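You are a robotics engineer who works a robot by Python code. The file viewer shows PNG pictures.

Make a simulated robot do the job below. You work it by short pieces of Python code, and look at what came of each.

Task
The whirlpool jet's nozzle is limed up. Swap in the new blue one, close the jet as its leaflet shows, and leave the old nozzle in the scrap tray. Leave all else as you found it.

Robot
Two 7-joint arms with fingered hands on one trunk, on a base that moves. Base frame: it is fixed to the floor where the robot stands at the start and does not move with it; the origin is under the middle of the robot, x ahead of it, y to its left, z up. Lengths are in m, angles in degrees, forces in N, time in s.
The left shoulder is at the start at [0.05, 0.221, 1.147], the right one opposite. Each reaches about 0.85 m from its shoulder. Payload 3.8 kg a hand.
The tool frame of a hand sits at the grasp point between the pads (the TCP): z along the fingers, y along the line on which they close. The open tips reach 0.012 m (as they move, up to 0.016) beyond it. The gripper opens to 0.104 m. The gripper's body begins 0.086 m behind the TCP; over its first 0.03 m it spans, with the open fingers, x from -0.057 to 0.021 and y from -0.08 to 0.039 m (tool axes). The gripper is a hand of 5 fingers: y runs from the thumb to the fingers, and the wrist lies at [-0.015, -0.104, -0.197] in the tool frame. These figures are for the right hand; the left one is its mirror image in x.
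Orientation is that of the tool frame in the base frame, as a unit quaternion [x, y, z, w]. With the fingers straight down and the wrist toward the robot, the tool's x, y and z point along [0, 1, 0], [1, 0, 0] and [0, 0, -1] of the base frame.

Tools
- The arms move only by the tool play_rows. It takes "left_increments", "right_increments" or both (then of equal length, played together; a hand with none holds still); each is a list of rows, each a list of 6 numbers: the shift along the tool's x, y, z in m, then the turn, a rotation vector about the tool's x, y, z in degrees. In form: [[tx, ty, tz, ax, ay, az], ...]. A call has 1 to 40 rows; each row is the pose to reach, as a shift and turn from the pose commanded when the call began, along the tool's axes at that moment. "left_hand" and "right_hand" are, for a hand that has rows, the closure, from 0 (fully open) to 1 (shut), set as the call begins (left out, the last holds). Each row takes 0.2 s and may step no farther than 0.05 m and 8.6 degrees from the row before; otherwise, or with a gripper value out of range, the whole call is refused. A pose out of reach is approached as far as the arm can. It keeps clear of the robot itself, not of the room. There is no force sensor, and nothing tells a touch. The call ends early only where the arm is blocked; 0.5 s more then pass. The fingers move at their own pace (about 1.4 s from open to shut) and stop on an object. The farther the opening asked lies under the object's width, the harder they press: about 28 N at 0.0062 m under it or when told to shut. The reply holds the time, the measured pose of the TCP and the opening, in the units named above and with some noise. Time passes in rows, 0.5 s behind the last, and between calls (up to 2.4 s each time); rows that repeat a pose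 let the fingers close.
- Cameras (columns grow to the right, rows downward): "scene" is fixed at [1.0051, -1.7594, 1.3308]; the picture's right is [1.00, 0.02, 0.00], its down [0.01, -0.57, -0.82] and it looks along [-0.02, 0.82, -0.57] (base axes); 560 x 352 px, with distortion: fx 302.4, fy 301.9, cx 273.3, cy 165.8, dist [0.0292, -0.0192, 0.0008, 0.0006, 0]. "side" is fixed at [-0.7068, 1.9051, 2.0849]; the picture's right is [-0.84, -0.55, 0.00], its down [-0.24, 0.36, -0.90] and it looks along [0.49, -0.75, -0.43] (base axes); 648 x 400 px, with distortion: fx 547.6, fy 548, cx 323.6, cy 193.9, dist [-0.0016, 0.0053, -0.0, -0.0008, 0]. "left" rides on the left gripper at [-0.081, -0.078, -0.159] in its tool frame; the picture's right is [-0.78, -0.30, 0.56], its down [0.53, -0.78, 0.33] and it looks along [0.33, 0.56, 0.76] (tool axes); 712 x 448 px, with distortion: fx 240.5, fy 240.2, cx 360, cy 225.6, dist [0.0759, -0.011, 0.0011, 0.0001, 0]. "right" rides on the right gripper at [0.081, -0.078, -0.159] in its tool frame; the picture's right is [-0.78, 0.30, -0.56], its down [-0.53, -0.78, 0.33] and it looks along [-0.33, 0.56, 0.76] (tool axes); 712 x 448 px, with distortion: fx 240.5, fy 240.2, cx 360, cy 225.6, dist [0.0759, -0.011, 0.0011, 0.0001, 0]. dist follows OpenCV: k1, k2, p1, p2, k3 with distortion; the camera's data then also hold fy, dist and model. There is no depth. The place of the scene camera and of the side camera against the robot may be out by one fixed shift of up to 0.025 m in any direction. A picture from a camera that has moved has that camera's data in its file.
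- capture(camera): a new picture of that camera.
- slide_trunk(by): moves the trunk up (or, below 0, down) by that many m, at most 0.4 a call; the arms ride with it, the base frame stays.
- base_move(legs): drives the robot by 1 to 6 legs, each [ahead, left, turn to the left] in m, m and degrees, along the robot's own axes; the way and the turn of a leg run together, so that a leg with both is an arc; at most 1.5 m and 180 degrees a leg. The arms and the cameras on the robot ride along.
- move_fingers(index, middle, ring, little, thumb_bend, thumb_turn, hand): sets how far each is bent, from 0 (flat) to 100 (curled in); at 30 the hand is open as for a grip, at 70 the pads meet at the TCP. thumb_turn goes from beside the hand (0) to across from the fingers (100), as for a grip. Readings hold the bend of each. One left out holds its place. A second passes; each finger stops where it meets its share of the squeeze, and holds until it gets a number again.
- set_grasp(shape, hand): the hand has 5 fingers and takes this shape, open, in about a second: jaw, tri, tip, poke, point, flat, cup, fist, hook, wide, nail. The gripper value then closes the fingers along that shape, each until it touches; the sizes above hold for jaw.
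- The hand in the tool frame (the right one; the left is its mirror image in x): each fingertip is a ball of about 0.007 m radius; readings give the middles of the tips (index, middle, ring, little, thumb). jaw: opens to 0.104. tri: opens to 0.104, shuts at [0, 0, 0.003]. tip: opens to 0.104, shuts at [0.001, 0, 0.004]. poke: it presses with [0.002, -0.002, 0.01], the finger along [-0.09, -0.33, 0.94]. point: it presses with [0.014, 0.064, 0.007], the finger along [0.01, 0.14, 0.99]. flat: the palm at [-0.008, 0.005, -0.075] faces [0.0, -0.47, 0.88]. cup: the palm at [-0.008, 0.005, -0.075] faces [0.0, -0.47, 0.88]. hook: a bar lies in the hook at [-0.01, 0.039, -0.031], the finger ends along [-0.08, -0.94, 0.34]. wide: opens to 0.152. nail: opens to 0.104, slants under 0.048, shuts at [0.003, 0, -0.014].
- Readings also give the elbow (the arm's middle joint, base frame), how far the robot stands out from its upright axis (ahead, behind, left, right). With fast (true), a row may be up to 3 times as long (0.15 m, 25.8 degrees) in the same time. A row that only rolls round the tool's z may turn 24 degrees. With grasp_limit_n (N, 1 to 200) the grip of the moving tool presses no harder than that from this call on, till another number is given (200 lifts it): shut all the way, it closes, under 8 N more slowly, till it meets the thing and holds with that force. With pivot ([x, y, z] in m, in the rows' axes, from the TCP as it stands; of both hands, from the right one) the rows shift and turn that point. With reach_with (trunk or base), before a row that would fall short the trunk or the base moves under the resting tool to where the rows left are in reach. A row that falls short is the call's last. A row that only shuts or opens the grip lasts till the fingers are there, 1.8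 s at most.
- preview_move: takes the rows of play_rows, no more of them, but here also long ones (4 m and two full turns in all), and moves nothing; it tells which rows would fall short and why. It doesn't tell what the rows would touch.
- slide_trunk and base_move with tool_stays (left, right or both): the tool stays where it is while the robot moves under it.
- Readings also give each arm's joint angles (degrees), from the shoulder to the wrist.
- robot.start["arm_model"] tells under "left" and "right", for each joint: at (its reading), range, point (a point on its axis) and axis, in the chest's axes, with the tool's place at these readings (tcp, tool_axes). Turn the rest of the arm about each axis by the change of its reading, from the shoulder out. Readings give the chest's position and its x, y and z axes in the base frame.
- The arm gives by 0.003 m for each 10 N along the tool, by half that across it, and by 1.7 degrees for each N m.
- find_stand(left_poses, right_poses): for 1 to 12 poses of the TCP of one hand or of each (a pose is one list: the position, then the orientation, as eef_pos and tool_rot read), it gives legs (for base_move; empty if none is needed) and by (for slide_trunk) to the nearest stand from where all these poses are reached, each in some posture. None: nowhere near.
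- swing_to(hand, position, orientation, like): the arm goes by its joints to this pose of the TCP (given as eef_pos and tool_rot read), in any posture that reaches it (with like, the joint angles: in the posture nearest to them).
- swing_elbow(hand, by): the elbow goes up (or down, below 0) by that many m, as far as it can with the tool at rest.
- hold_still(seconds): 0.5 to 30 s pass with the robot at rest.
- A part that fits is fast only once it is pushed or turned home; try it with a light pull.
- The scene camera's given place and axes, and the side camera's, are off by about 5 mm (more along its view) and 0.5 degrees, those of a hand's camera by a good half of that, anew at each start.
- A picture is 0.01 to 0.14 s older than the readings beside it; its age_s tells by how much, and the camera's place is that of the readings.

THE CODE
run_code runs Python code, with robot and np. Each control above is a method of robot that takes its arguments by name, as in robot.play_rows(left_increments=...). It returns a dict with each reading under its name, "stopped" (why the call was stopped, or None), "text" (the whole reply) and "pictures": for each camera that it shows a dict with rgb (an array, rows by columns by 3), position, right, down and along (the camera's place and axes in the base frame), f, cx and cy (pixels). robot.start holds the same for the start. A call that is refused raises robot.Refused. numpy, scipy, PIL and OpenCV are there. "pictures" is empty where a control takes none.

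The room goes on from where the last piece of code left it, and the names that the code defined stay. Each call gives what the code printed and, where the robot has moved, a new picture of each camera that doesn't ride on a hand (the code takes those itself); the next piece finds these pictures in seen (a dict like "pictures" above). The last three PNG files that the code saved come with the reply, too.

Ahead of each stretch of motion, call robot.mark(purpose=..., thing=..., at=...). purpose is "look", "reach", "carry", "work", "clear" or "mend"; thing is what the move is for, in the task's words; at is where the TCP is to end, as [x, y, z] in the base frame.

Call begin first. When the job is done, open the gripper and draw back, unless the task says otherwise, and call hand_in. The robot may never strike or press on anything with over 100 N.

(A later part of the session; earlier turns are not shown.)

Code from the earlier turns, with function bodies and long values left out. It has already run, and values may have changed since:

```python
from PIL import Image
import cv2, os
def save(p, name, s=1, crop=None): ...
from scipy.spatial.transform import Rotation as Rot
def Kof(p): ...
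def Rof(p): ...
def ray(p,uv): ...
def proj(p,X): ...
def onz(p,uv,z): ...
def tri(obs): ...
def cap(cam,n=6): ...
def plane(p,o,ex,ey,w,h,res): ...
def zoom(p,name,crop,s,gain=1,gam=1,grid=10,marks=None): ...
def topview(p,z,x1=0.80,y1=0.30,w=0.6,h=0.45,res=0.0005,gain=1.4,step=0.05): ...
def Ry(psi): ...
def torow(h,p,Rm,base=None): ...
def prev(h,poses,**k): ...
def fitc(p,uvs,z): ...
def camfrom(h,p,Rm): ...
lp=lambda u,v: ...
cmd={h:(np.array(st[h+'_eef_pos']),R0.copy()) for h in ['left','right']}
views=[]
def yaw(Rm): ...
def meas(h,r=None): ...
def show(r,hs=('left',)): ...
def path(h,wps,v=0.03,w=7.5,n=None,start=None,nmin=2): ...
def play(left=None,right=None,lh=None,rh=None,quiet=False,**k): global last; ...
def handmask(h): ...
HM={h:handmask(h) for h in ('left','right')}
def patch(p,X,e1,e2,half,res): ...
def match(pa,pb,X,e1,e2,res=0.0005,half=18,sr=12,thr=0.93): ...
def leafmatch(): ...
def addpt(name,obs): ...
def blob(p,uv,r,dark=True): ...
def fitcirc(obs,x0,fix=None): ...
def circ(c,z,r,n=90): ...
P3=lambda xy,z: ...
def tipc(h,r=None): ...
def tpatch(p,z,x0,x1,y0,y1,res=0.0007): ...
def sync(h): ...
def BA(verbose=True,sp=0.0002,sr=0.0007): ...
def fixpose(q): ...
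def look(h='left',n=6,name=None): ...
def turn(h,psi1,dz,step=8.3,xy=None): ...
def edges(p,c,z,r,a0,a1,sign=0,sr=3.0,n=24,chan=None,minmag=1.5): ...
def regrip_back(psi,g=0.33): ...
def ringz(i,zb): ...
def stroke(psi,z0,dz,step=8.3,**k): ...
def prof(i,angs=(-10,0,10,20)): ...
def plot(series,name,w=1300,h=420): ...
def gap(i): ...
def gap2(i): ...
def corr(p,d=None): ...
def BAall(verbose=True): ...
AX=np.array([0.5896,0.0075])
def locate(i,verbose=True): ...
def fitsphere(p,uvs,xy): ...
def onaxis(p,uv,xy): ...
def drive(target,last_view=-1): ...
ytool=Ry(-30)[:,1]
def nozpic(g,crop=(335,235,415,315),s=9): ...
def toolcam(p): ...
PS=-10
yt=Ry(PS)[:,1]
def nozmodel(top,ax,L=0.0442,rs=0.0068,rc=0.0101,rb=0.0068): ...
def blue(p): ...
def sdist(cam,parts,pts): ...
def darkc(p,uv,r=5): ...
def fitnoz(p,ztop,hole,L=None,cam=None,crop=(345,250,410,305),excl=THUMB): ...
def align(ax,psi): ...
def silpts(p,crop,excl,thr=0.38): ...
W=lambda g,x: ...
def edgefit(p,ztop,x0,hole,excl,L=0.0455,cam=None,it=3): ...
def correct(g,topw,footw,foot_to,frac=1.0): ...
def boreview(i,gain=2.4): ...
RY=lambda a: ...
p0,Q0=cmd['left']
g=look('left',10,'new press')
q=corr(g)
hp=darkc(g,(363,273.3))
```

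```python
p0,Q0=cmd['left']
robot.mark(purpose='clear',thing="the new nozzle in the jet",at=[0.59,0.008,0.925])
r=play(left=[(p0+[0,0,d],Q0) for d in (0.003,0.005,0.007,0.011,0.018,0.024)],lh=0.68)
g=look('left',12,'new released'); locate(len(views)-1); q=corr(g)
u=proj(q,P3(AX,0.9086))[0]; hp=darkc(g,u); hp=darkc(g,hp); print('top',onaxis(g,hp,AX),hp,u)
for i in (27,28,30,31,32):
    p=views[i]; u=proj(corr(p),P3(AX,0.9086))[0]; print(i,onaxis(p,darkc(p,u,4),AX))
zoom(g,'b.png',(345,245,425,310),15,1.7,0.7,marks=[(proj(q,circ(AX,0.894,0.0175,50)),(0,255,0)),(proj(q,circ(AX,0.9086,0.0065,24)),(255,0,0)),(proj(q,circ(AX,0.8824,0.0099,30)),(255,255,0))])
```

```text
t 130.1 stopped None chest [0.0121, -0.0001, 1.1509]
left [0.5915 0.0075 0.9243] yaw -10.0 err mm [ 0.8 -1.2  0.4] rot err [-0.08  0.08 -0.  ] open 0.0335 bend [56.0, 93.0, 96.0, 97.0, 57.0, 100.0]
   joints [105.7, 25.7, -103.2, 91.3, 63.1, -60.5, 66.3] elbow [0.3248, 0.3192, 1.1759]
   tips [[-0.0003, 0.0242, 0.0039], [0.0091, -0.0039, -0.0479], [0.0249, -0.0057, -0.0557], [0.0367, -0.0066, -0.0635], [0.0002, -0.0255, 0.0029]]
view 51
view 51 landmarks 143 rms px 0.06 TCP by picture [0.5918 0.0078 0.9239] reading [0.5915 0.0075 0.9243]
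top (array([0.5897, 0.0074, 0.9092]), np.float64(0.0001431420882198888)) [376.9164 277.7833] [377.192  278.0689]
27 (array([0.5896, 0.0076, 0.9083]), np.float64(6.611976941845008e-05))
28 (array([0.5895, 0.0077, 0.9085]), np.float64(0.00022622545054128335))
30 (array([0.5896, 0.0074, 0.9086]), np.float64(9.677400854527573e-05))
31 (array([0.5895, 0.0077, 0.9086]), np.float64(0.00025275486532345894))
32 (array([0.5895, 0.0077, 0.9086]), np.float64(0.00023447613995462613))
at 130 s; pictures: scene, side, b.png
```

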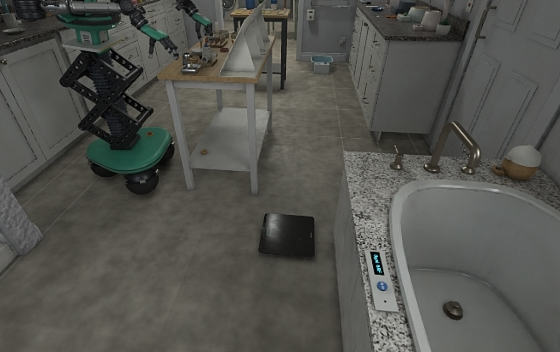

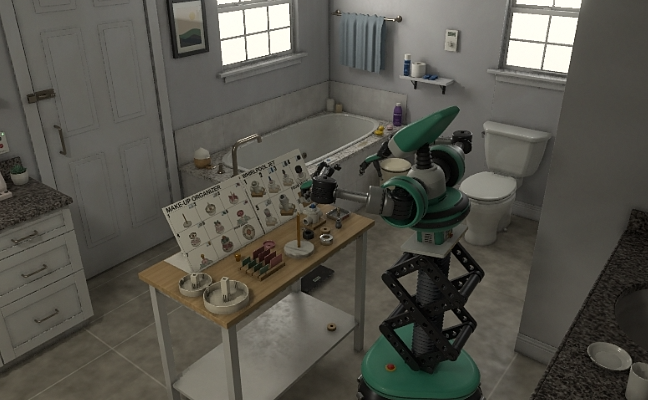

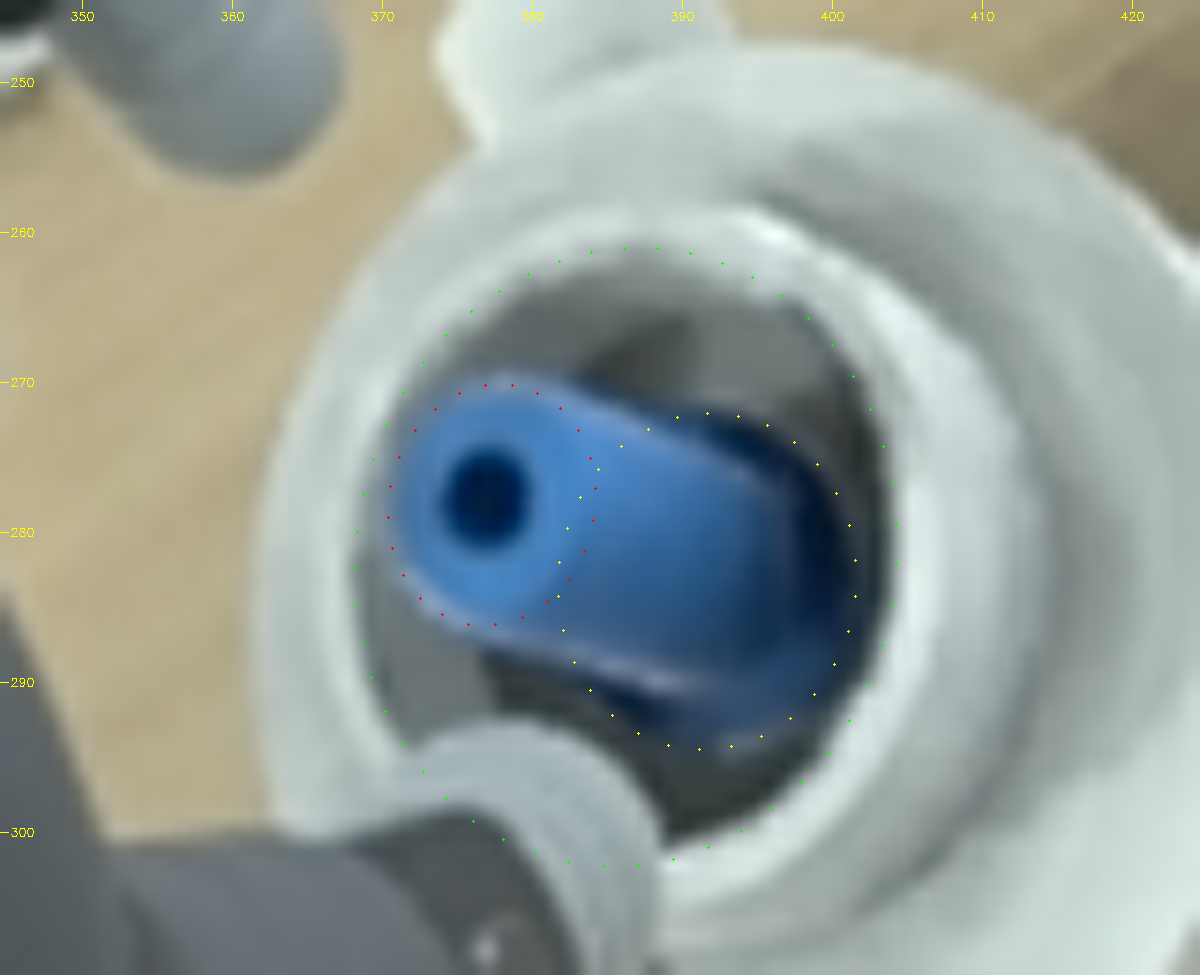

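```python
print(np.degrees(Rot.from_matrix(cmd['left'][1]@Ry(PS).T).as_rotvec()))
tgt=drive(P3(AX,0.9239)+0.0003*yt); print(tgt)
robot.mark(purpose='work',thing="press the new nozzle home",at=[0.589,0.0085,0.915])
r=play(left=[(tgt,Ry(PS))]*3+[(P3(tgt[:2],z),Ry(PS)) for z in (0.9215,0.919,0.9165,0.914,0.914)],lh=1.0,grasp_limit_n=15)
g=look('left',8,'new pressed'); locate(len(views)-1); q=corr(g)
zoom(g,'b.png',(335,235,425,310),13,1.7,0.7,marks=[(proj(q,circ(AX,0.894,0.0175,50)),(0,255,0)),(proj(q,circ(AX,0.9086,0.0065,24)),(255,0,0)),(proj(q,circ(AX,0.8824,0.0099,30)),(255,255,0))])
```

```text
[-0.7109  0.1493  0.022 ]
[0.5888 0.0083 0.924 ]
t 132.2 stopped None chest [0.0116, -0.0, 1.1509]
left [0.5917 0.0067 0.9192] yaw -9.8 err mm [ 2.9 -1.6  5.2] rot err [-0.03 -0.32  0.18] open 0.0 bend [70.0, 95.0, 97.0, 98.0, 69.0, 100.0]
   joints [105.1, 25.3, -103.5, 91.4, 61.6, -60.7, 67.2] elbow [0.3251, 0.3203, 1.1756]
   tips [[-0.0019, 0.0034, 0.0037], [0.0075, -0.0037, -0.0505], [0.0256, -0.0072, -0.0575], [0.0358, -0.0064, -0.0642], [-0.0001, -0.0073, 0.0032]]
view 52
view 52 landmarks 142 rms px 0.06 TCP by picture [0.5912 0.0071 0.9185] reading [0.5917 0.0067 0.9192]
at 132 s; pictures: scene, side, b.png
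```

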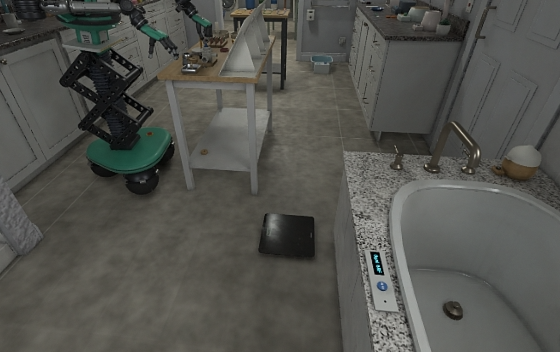

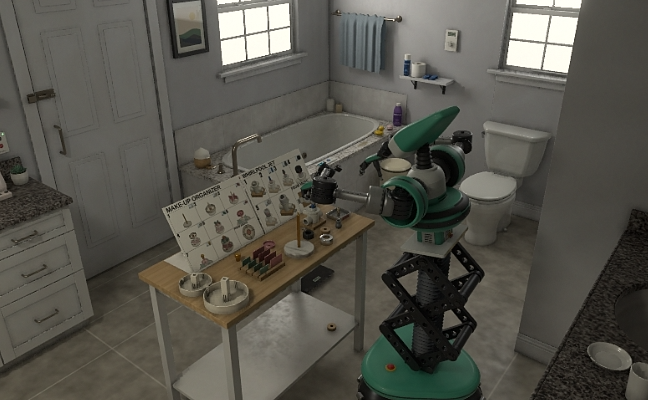

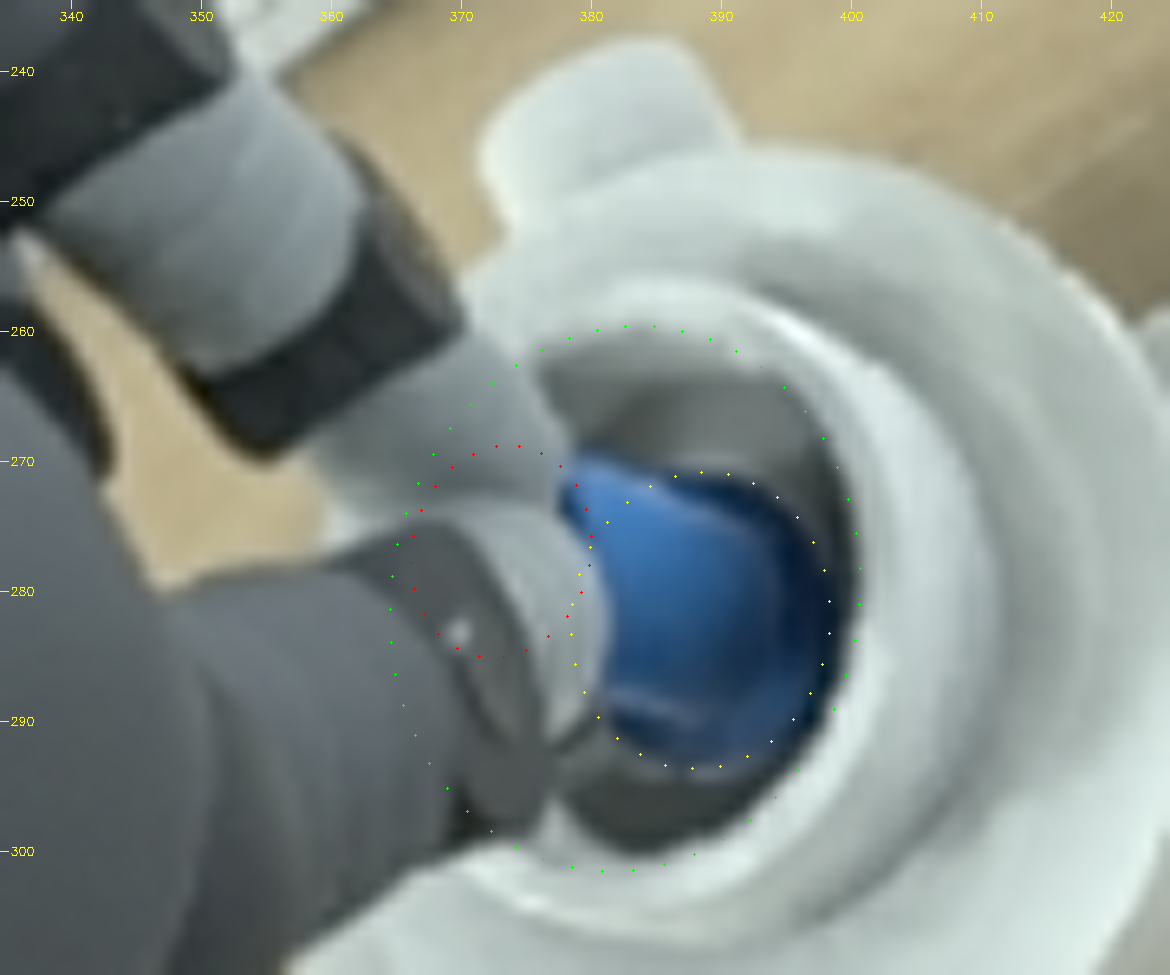

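```python
p0,Q0=cmd['left']
robot.mark(purpose='clear',thing="the new nozzle in the jet",at=[0.587,0.0075,0.936])
r=play(left=path('left',[(P3(p0[:2],0.926),PS),((0.587,0.0075,0.936),-12)],n=3),lh=0.6,quiet=True)
last=robot.set_grasp(shape='tri',hand='left'); show(last)
g=look('left',12,'new check'); locate(len(views)-1); q=corr(g)
u=proj(q,P3(AX,0.9086))[0]; hp=darkc(g,u); hp=darkc(g,hp); print('top',onaxis(g,hp,AX),hp,u,onaxis(g,darkc(g,u,4),AX),onaxis(views[51],darkc(views[51],(377,278),4),AX))
zoom(g,'b.png',(350,245,430,310),15,1.7,0.7,marks=[(proj(q,circ(AX,0.894,0.0175,50)),(0,255,0)),(proj(q,circ(AX,0.9086,0.0065,24)),(255,0,0)),(proj(q,circ(AX,0.8824,0.0099,30)),(255,255,0))])
zoom(g,'a.png',(0,0,712,448),2,1.4,grid=50)
```

```text
t 134.2 stopped None chest [0.0107, -0.0011, 1.1531]
left [0.5894 0.009  0.9376] yaw -12.2 err mm [2.4 1.5 1.6] rot err [ 0.    0.   -0.18] open 0.1014 bend [31.0, 34.0, 95.0, 96.0, 30.0, 97.0]
   joints [106.7, 26.1, -102.9, 91.9, 64.4, -60.5, 63.7] elbow [0.3261, 0.3245, 1.1857]
   tips [[-0.0072, 0.0582, 0.0027], [0.009, 0.0547, 0.0038], [0.0249, -0.0065, -0.0562], [0.0358, -0.0086, -0.0613], [-0.0001, -0.0584, 0.002]]
view 53
view 53 landmarks 138 rms px 0.06 TCP by picture [0.5894 0.0072 0.936 ] reading [0.5894 0.009  0.9376]
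top (array([0.5897, 0.0073, 0.9095]), np.float64(0.00021657450624091941)) [382.1258 278.1154] [382.5539 278.5332] (array([0.5897, 0.0073, 0.9094]), np.float64(0.000200686470369195)) (array([0.5897, 0.0074, 0.9092]), np.float64(0.0001525581665540167))
at 134 s; pictures: scene, side, b.png, a.png
```

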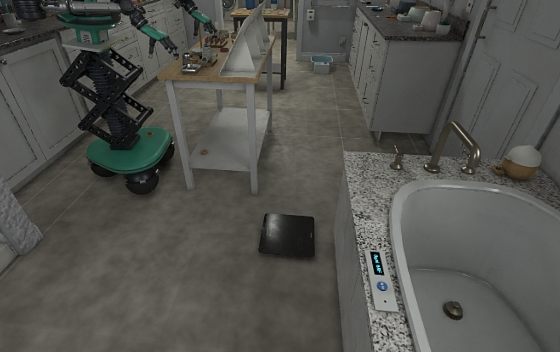

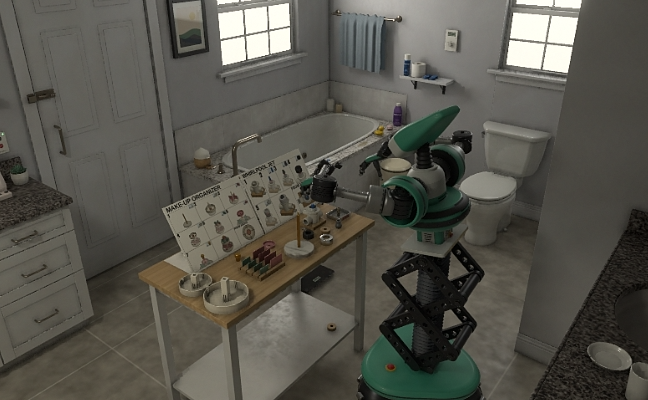

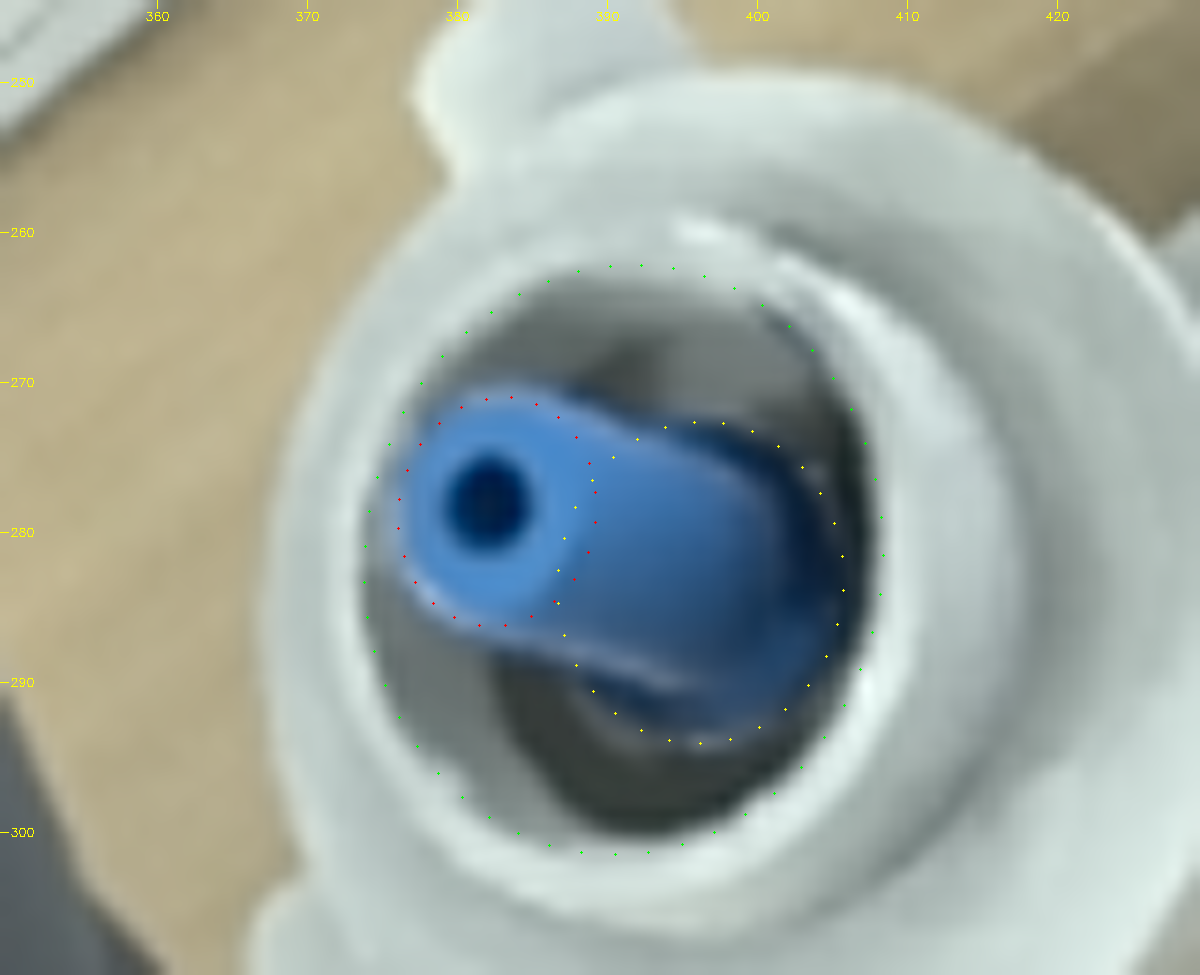

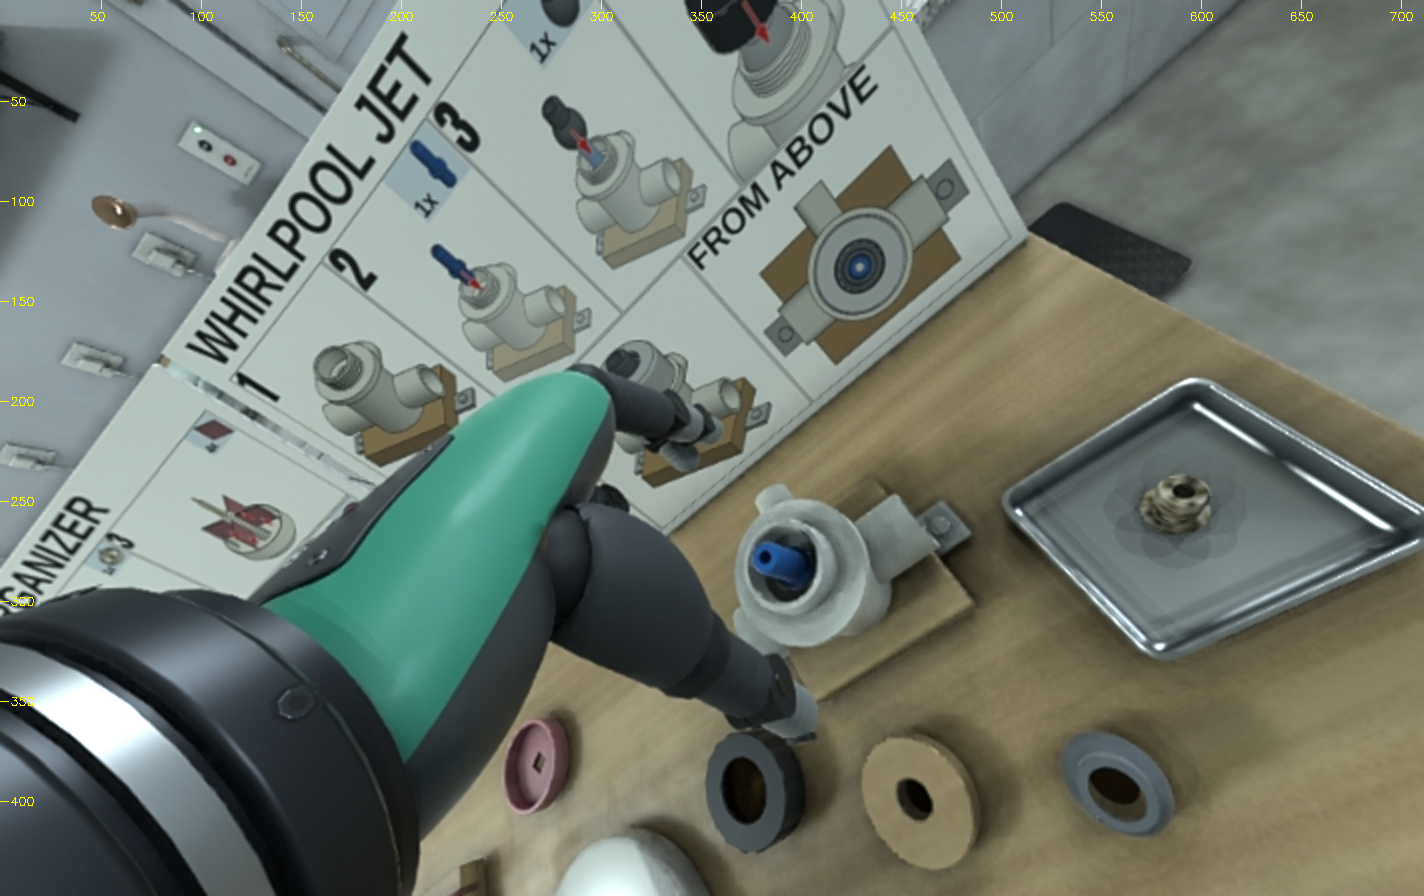

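```python
ob=[(p,edges(p,(0.4688,-0.0312),0.8402,0.0105,-180,170,0,n=24,sr=3)) for p in (views[26],views[38],views[53],views[41])]
print(fitcirc(ob,[.469,-.031,.84,.0105]))
ob=[(p,edges(p,(0.4688,-0.0312),0.8402,0.0075,-180,170,+1,n=24,sr=3)) for p in (views[26],views[38],views[53],views[41])]
xb,_=fitcirc(ob,[.469,-.031,.84,.0075]); print(xb,_)
BL=xb[:2]
tgt=P3(BL+[-0.0013,0.0003],0.8362)+[-0.001,0.001,-0.0003]
ps=path('left',[((0.53,-0.012,0.925),-22),(P3(tgt[:2]+[0.003,0],0.872),-30),(tgt,-30)],v=0.026)
print(tgt,len(ps),prev('left',ps))
robot.mark(purpose='reach',thing="the ball with the spout",at=[float(x) for x in tgt])
r=play(left=ps,lh=0.58)
g=look('left',8,'ball pre 2'); locate(len(views)-1); q=corr(g)
print('ball in tool frame',g['Q_v'].T@(P3(BL,xb[2])-g['tcp_v']), 'first time',views[23]['Q_v'].T@(P3(AX,0.9188)-views[23]['tcp_v']))
zoom(g,'b.png',(330,225,430,330),10,1.5,0.8,marks=[(proj(q,circ(BL,xb[2],0.0075,30)),(255,0,0))])
```

```text
(array([ 0.4695, -0.0314,  0.8387,  0.0104]), np.float64(0.76))
[ 0.4696 -0.0308  0.839   0.0076] 0.09
[ 0.4673 -0.0295  0.8359] 9 every row is in reach
left fingertips at the last pose, as now bent (base frame): [[0.515, -0.065, 0.833], [0.52, -0.05, 0.832], [0.475, -0.005, 0.892], [0.479, 0.005, 0.898], [0.417, -0.001, 0.834]]
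t 136.4 stopped None chest [0.0129, 0.0006, 1.1512]
left [ 0.4703 -0.031   0.8346] yaw -29.8 err mm [ 3.  -1.5 -1.3] rot err [0.2  0.11 0.16] open 0.0437 bend [53.0, 54.0, 95.0, 96.0, 53.0, 100.0]
   joints [98.5, 29.1, -109.3, 111.1, 46.6, -54.1, 70.4] elbow [0.3208, 0.3383, 1.1384]
   tips [[-0.0091, 0.0287, 0.0039], [0.0093, 0.028, 0.0036], [0.0256, -0.0066, -0.0541], [0.0358, -0.0086, -0.0613], [-0.0007, -0.0297, 0.0028]]
view 54
view 54 landmarks 112 rms px 0.10 TCP by picture [ 0.4697 -0.031   0.8355] reading [ 0.4703 -0.031   0.8346]
ball in tool frame [ 0.0001 -0.0002 -0.0034] first time [ 0.0004  0.0013 -0.0038]
at 136 s; pictures: scene, side, b.png
```

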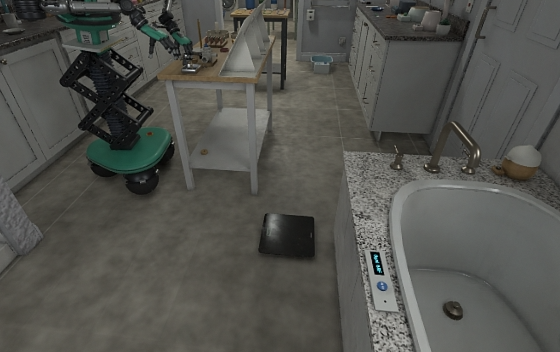

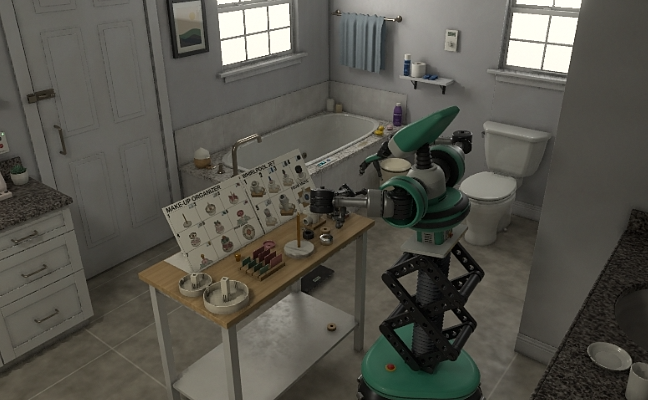

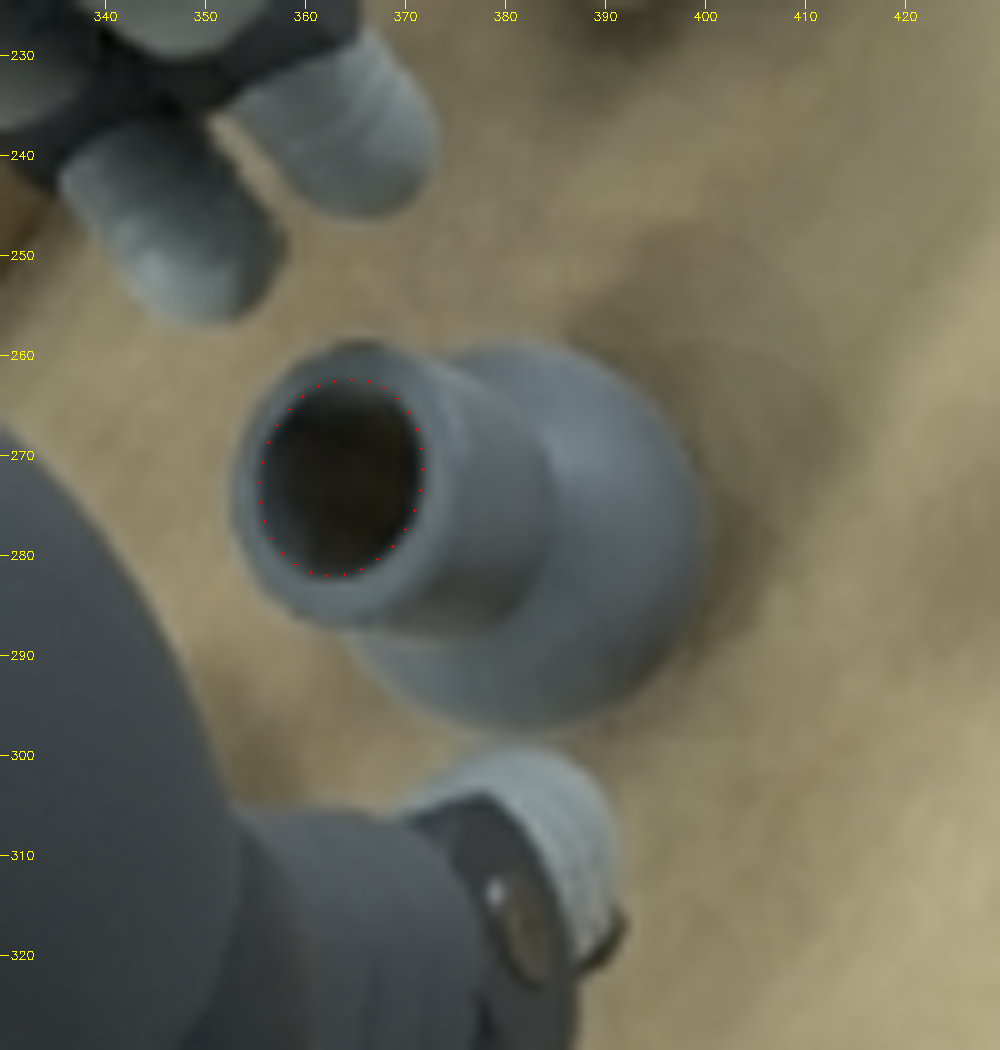

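```python
p0,Q0=cmd['left']; p1=p0-0.0012*ytool
r=play(left=[(p1,Q0)]*6,lh=1.0,grasp_limit_n=15)
ga=look('left',8,'ball grip 2'); locate(len(views)-1)
tgt=P3(AX+[-0.0013,0.0003],0.950)+[-0.001,0.0013,0]
ps=path('left',[(p1+[0.001,0,0.035],-30),((0.505,-0.018,0.94),-30),((0.57,0.003,0.963),-30),(tgt+[0,0,0.006],-30)],v=0.026)+[(tgt+[0,0,0.002],Ry(-30)),(tgt,Ry(-30))]
for p,Q in ps: print(p.round(4),round(p[2]-0.0356,4),round(np.linalg.norm(p[:2]-AX),4))
robot.mark(purpose='carry',thing="the ball with the spout, onto the new nozzle",at=[0.5875,0.009,0.915])
r=play(left=ps)
g=look('left',8,'ball over'); locate(len(views)-1); q=corr(g)
def ballpose(g):
    gg=dict(g); 
    pts=[]
    # bore edge of the spout's top, in the tool frame
    e=edges(g,W(g,np.array([0.0003,0.001,-0.0036]))[:2],g['tcp_v'][2]+0.0036,0.0076,-180,170,+1,n=24,sr=3.5)
    x,s=fitcirc([(g,e)],[.59,.007,0,.0076],fix=[None,None,g['tcp_v'][2]+0.0036,None]); return x,s,e
x,s,e=ballpose(g); print('spout top',x,s)
Image.fromarray(np.concatenate([zoom(ga,None,(340,240,420,320),9,1.5,0.8),zoom(g,None,(340,240,420,320),9,1.5,0.8,marks=[(e,(255,0,0)),(proj(q,circ(AX,0.894,0.0175,50)),(0,255,0))])],1)).save('b.png')
```

```text
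t 138.1 stopped None chest [0.0128, 0.0006, 1.1512]
left [ 0.4674 -0.0296  0.8369] yaw -29.8 err mm [ 1.1 -0.7  1. ] rot err [0.2  0.11 0.16] open 0.0169 bend [64.0, 64.0, 95.0, 96.0, 63.0, 100.0]
   joints [98.4, 29.3, -109.3, 111.6, 46.3, -54.3, 70.7] elbow [0.3184, 0.3379, 1.1375]
   tips [[-0.0076, 0.0139, 0.0043], [0.0092, 0.0152, 0.0042], [0.0256, -0.0066, -0.0541], [0.0358, -0.0086, -0.0613], [0.0008, -0.0165, 0.0035]]
view 55
view 55 landmarks 114 rms px 0.10 TCP by picture [ 0.4671 -0.0303  0.8363] reading [ 0.4674 -0.0296  0.8369]
[ 0.4665 -0.0289  0.8502] 0.8146 0.1284
[ 0.4672 -0.0289  0.8684] 0.8328 0.1277
[ 0.4711 -0.028   0.8896] 0.854 0.1237
[ 0.4822 -0.0248  0.9133] 0.8777 0.1121
[ 0.4977 -0.0202  0.9336] 0.898 0.0959
[ 0.5149 -0.015   0.9463] 0.9107 0.078
[ 0.5367 -0.008   0.9562] 0.9206 0.0551
[ 0.5581 -0.001   0.962 ] 0.9264 0.0326
[0.575  0.0047 0.9622] 0.9266 0.0148
[0.5873 0.0091 0.956 ] 0.9204 0.0028
[0.5873 0.0091 0.952 ] 0.9164 0.0028
[0.5873 0.0091 0.95  ] 0.9144 0.0028
t 140.9 stopped None chest [0.0121, -0.0002, 1.1516]
left [0.5883 0.0073 0.9504] yaw -29.8 err mm [ 1.  -1.8  0.4] rot err [0.2  0.11 0.16] open 0.0142 bend [65.0, 65.0, 100.0, 100.0, 65.0, 100.0]
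   joints [107.0, 29.5, -101.1, 90.6, 75.2, -52.5, 39.0] elbow [0.3155, 0.3373, 1.1849]
   tips [[-0.0076, 0.0139, 0.0043], [0.0089, 0.0138, 0.0036], [0.0251, -0.0042, -0.0655], [0.0373, -0.0045, -0.0712], [-0.0009, -0.0133, 0.0026]]
view 56
view 56 landmarks 99 rms px 0.06 TCP by picture [0.589  0.0076 0.9499] reading [0.5883 0.0073 0.9504]
spout top [0.5907 0.0076 0.9535 0.0075] 0.6
at 141 s; pictures: scene, side, b.png
```

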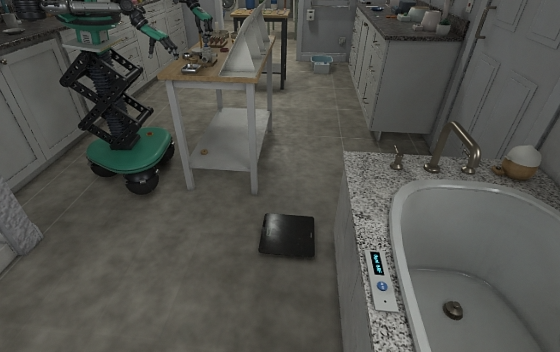

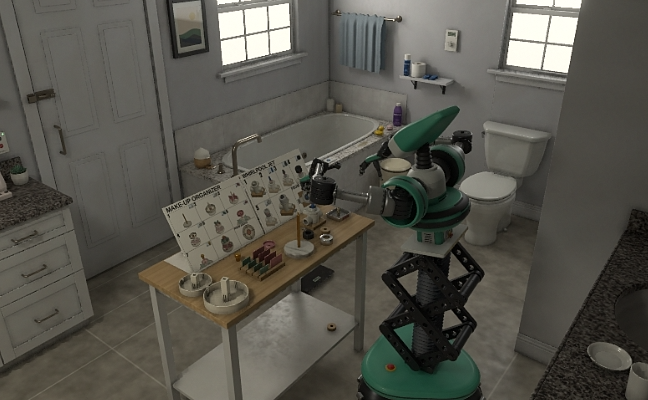

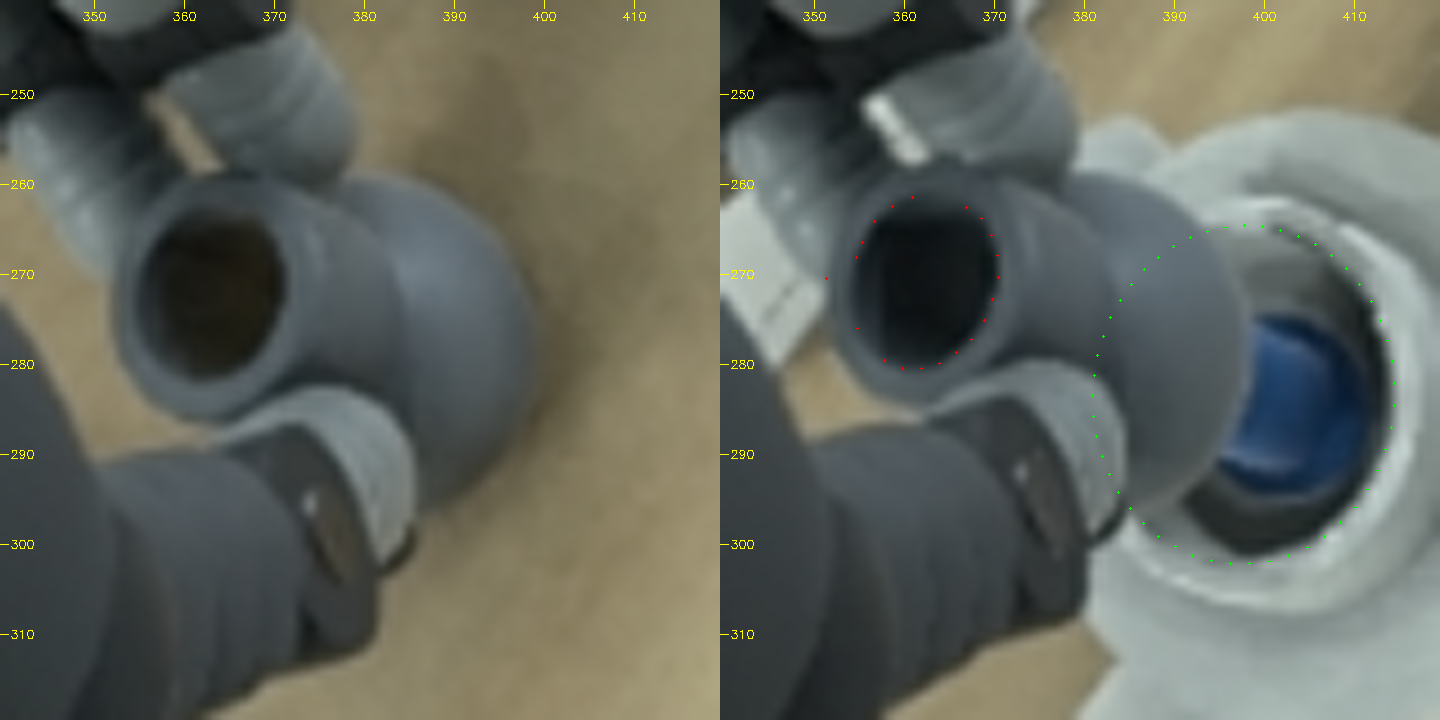

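```python
p0,Q0=cmd['left']; xy=p0[:2]+[-0.0005,0]
r=play(left=[(P3(xy,z),Q0) for z in (0.946,0.940,0.934,0.928,0.923,0.919,0.916,0.9145)])
g=look('left',8,'ball in'); locate(len(views)-1); q=corr(g)
e=edges(g,AX,0.9188,0.0076,-180,170,+1,n=24,sr=3.5); print(fitcirc([(g,e)],[0,0,.92,.0076],fix=[AX[0],AX[1],None,None]))
Image.fromarray(np.concatenate([zoom(x,None,(340,240,420,320),9,1.5,0.8,marks=[(proj(corr(x),circ(AX,0.9188,0.0076,30)),(255,0,0)),(proj(corr(x),circ(AX,0.894,0.0175,50)),(0,255,0))]) for x in (views[23],g)],1)).save('b.png')
```

```text
t 142.8 stopped None chest [0.0099, -0.0011, 1.1536]
left [0.5888 0.0081 0.9145] yaw -29.8 err mm [ 2. -1.  0.] rot err [ 0.16 -0.04  0.16] open 0.0145 bend [66.0, 65.0, 100.0, 100.0, 65.0, 100.0]
   joints [103.9, 29.2, -103.2, 90.3, 71.4, -49.2, 41.0] elbow [0.3161, 0.3392, 1.1672]
   tips [[-0.0087, 0.0129, 0.0024], [0.0089, 0.0138, 0.0036], [0.0251, -0.0042, -0.0655], [0.0373, -0.0045, -0.0712], [0.0001, -0.0155, 0.0029]]
view 57
view 57 landmarks 115 rms px 0.06 TCP by picture [0.5885 0.0082 0.915 ] reading [0.5888 0.0081 0.9145]
(array([0.5896, 0.0075, 0.9205, 0.0076]), np.float64(0.9))
at 143 s; pictures: scene, side, b.png
```

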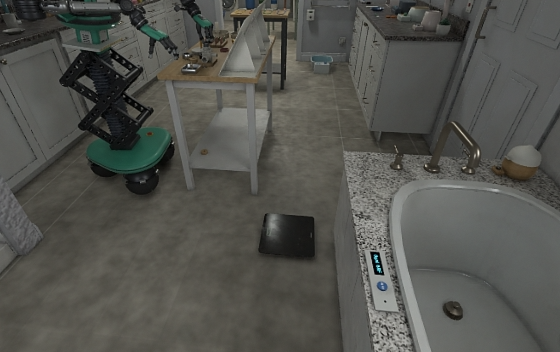

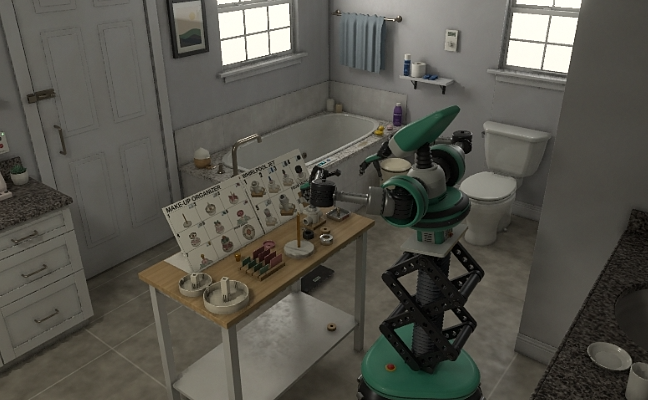

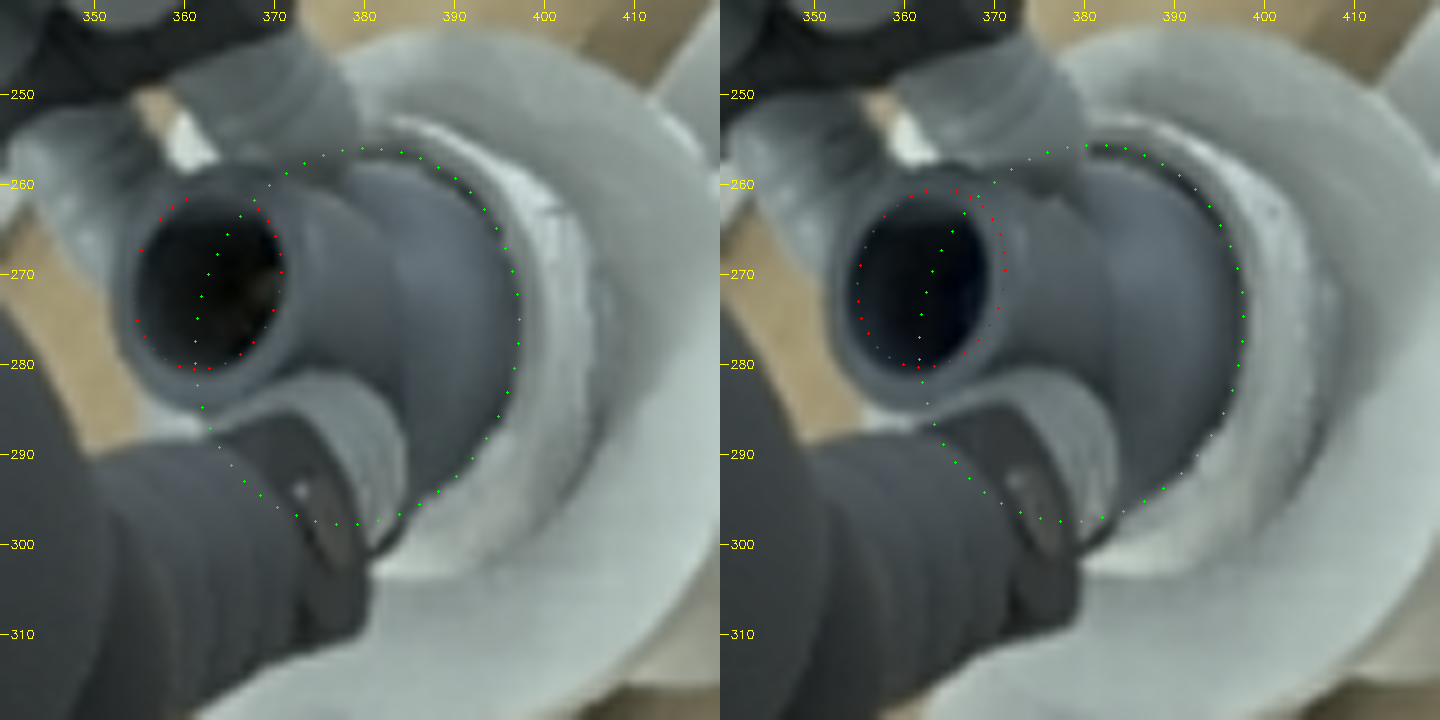

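```python
p0,Q0=cmd['left']; p1=p0+[-0.0009,-0.0004,-0.0028]
robot.mark(purpose='work',thing="seat the ball in the jet",at=[0.586,0.0087,0.912])
r=play(left=path('left',[(p1,Q0)],n=2))
g=look('left',6,'ball pressed'); locate(len(views)-1)
e=edges(g,AX,0.9188,0.0076,-180,170,+1,n=24,sr=3.5); print(fitcirc([(g,e)],[0,0,.92,.0076],fix=[AX[0],AX[1],None,None]))
robot.mark(purpose='clear',thing="the ball in the jet",at=[0.586,0.0087,0.94])
r=play(left=[(p1+[0,0,d],Q0) for d in (0.002,0.003,0.004,0.010,0.02,0.028)],lh=0.35)
g2=look('left',10,'ball free'); locate(len(views)-1)
e=edges(g2,AX,0.9188,0.0076,-180,170,+1,n=24,sr=3.5); print(fitcirc([(g2,e)],[0,0,.92,.0076],fix=[AX[0],AX[1],None,None]),fitcirc([(g2,e)],[.59,.007,.92,.0076],fix=[None,None,0.9188,None]))
e=edges(views[22],AX,0.9188,0.0076,-180,170,+1,n=24,sr=3.5); print('before',fitcirc([(views[22],e)],[0,0,.92,.0076],fix=[AX[0],AX[1],None,None]))
Image.fromarray(np.concatenate([zoom(x,None,c,9,1.7,0.7,marks=[(proj(corr(x),circ(AX,0.9188,0.0076,30)),(255,0,0)),(proj(corr(x),circ(AX,0.894,0.0175,50)),(0,255,0))]) for x,c in ((g,(340,240,420,320)),(g2,(350,240,430,320)))],1)).save('b.png')
```

```text
t 143.4 stopped None chest [0.0097, -0.0012, 1.1536]
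left [0.5884 0.0086 0.9152] yaw -29.7 err mm [ 2.5 -0.1  3.5] rot err [ 0.11 -0.2   0.26] open 0.0145 bend [66.0, 65.0, 100.0, 100.0, 65.0, 100.0]
   joints [103.8, 29.2, -103.2, 90.5, 71.0, -49.1, 41.4] elbow [0.3161, 0.3392, 1.1672]
   tips [[-0.0087, 0.0129, 0.0024], [0.0089, 0.0138, 0.0036], [0.0251, -0.0042, -0.0655], [0.0373, -0.0045, -0.0712], [0.0001, -0.0155, 0.0029]]
view 58
view 58 landmarks 115 rms px 0.06 TCP by picture [0.588  0.0077 0.9147] reading [0.5884 0.0086 0.9152]
(array([0.5896, 0.0075, 0.919 , 0.0076]), np.float64(0.98))
t 145.0 stopped None chest [0.01, -0.001, 1.1536]
left [0.5884 0.0079 0.9399] yaw -29.7 err mm [ 2.5 -0.8  0.2] rot err [0.   0.   0.26] open 0.0669 bend [45.0, 44.0, 96.0, 97.0, 44.0, 99.0]
   joints [105.6, 29.7, -101.3, 90.9, 73.6, -51.8, 39.7] elbow [0.319, 0.3439, 1.1756]
   tips [[-0.0083, 0.0403, 0.0043], [0.0093, 0.0408, 0.0036], [0.0251, -0.0071, -0.0563], [0.0357, -0.0079, -0.0622], [-0.0002, -0.0419, 0.0028]]
view 59
view 59 landmarks 108 rms px 0.07 TCP by picture [0.5876 0.0083 0.9397] reading [0.5884 0.0079 0.9399]
(array([0.5896, 0.0075, 0.9188, 0.0077]), np.float64(1.11)) (array([0.5895, 0.0076, 0.9188, 0.0077]), np.float64(1.13))
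before (array([0.5896, 0.0075, 0.9188, 0.0076]), np.float64(0.8))
at 145 s; pictures: scene, side, b.png
```

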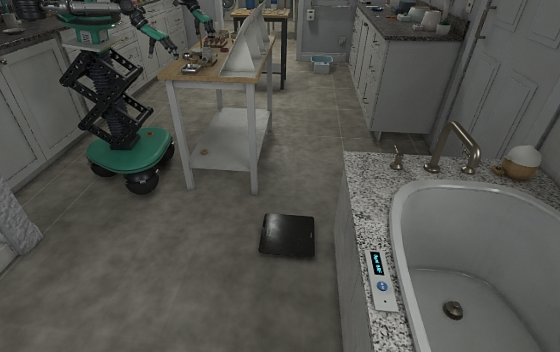

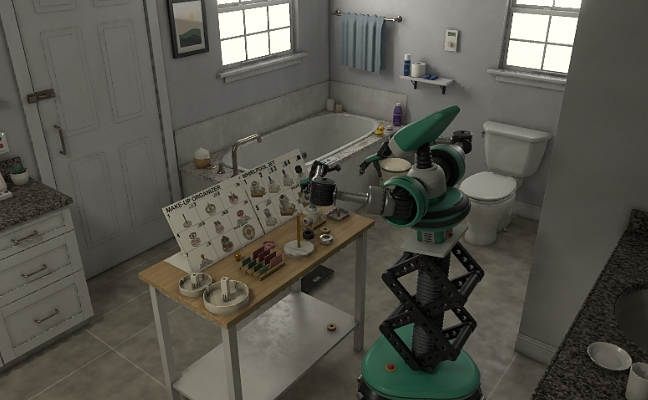

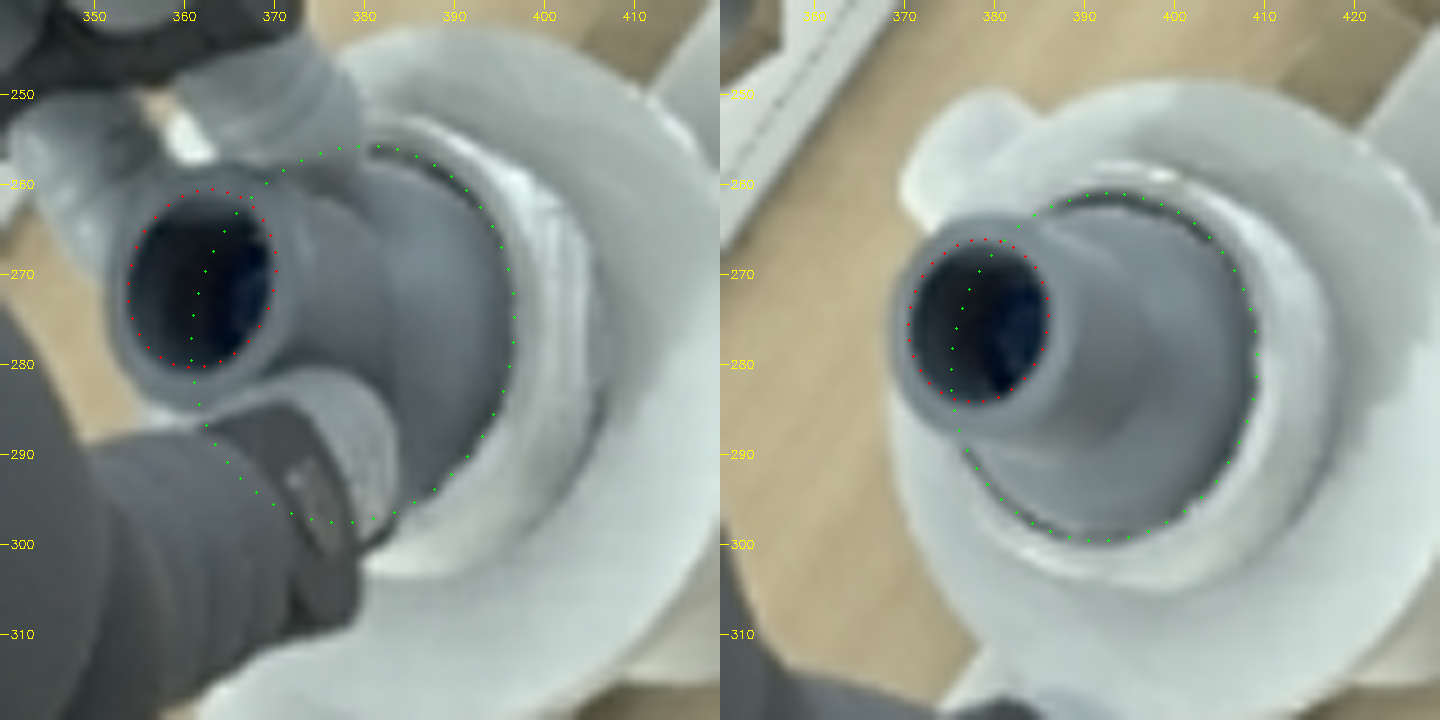

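```python
c0=np.array([0.5415,0.119])
for it in range(2):
    ob=[(p,edges(p,c0,0.8228,0.0142,-180,170,+1,n=30,sr=3.5)) for p in (views[22],views[53],views[59],views[51],views[27])]
    ob=[(p,[u for u in e if u[1]<444 and not HM['left'][int(u[1]),int(u[0])]]) for p,e in ob]
    xr,s=fitcirc(ob,[c0[0],c0[1],.823,.0142]); c0=xr[:2]; print(xr,s,[len(e) for p,e in ob])
RG=xr[:2]
tgt=P3(RG,0.8165)+[-0.0013,0.0006,0]
ps=path('left',[((0.568,0.06,0.935),-14),(P3(tgt[:2]+[0,-0.004],0.875),-2),(tgt,0)],v=0.026)
print(tgt,len(ps),prev('left',ps))
robot.mark(purpose='reach',thing="the black ring",at=[float(x) for x in tgt])
r=play(left=ps,lh=0.33)
g=look('left',8,'ring pre 2'); locate(len(views)-1); q=corr(g)
print('ring in tool frame',g['Q_v'].T@(P3(RG,xr[2])-g['tcp_v']))
zoom(g,'b.png',(320,205,450,345),8,1.6,0.7,marks=[(proj(q,circ(RG,xr[2],xr[3],30)),(255,0,0))])
```

```text
[0.5408 0.1188 0.822  0.0144] 0.12 [23, 24, 30, 30, 30]
[0.5408 0.1189 0.8219 0.0144] 0.13 [23, 24, 30, 30, 30]
[0.5395 0.1195 0.8165] 10 every row is in reach
left fingertips at the last pose, as now bent (base frame): [[0.581, 0.111, 0.813], [0.582, 0.128, 0.813], [0.534, 0.144, 0.873], [0.533, 0.154, 0.879], [0.499, 0.119, 0.814]]
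t 147.5 stopped None chest [0.0109, 0.0004, 1.1513]
left [0.5417 0.1167 0.8159] yaw -0.2 err mm [ 2.2 -2.8 -0.6] rot err [-0.08 -0.08 -0.16] open 0.0694 bend [43.0, 43.0, 95.0, 96.0, 43.0, 99.0]
   joints [98.5, 42.5, -112.5, 107.1, 43.4, -58.4, 84.1] elbow [0.2833, 0.3987, 1.1358]
   tips [[-0.0089, 0.0428, 0.0039], [0.0083, 0.042, 0.0045], [0.0256, -0.0069, -0.0556], [0.036, -0.0083, -0.0618], [0.0002, -0.0434, 0.0033]]
view 60
view 60 landmarks 63 rms px 0.08 TCP by picture [0.5411 0.1175 0.816 ] reading [0.5417 0.1167 0.8159]
ring in tool frame [ 0.0014 -0.0003 -0.0059]
at 147 s; pictures: scene, side, b.png
```

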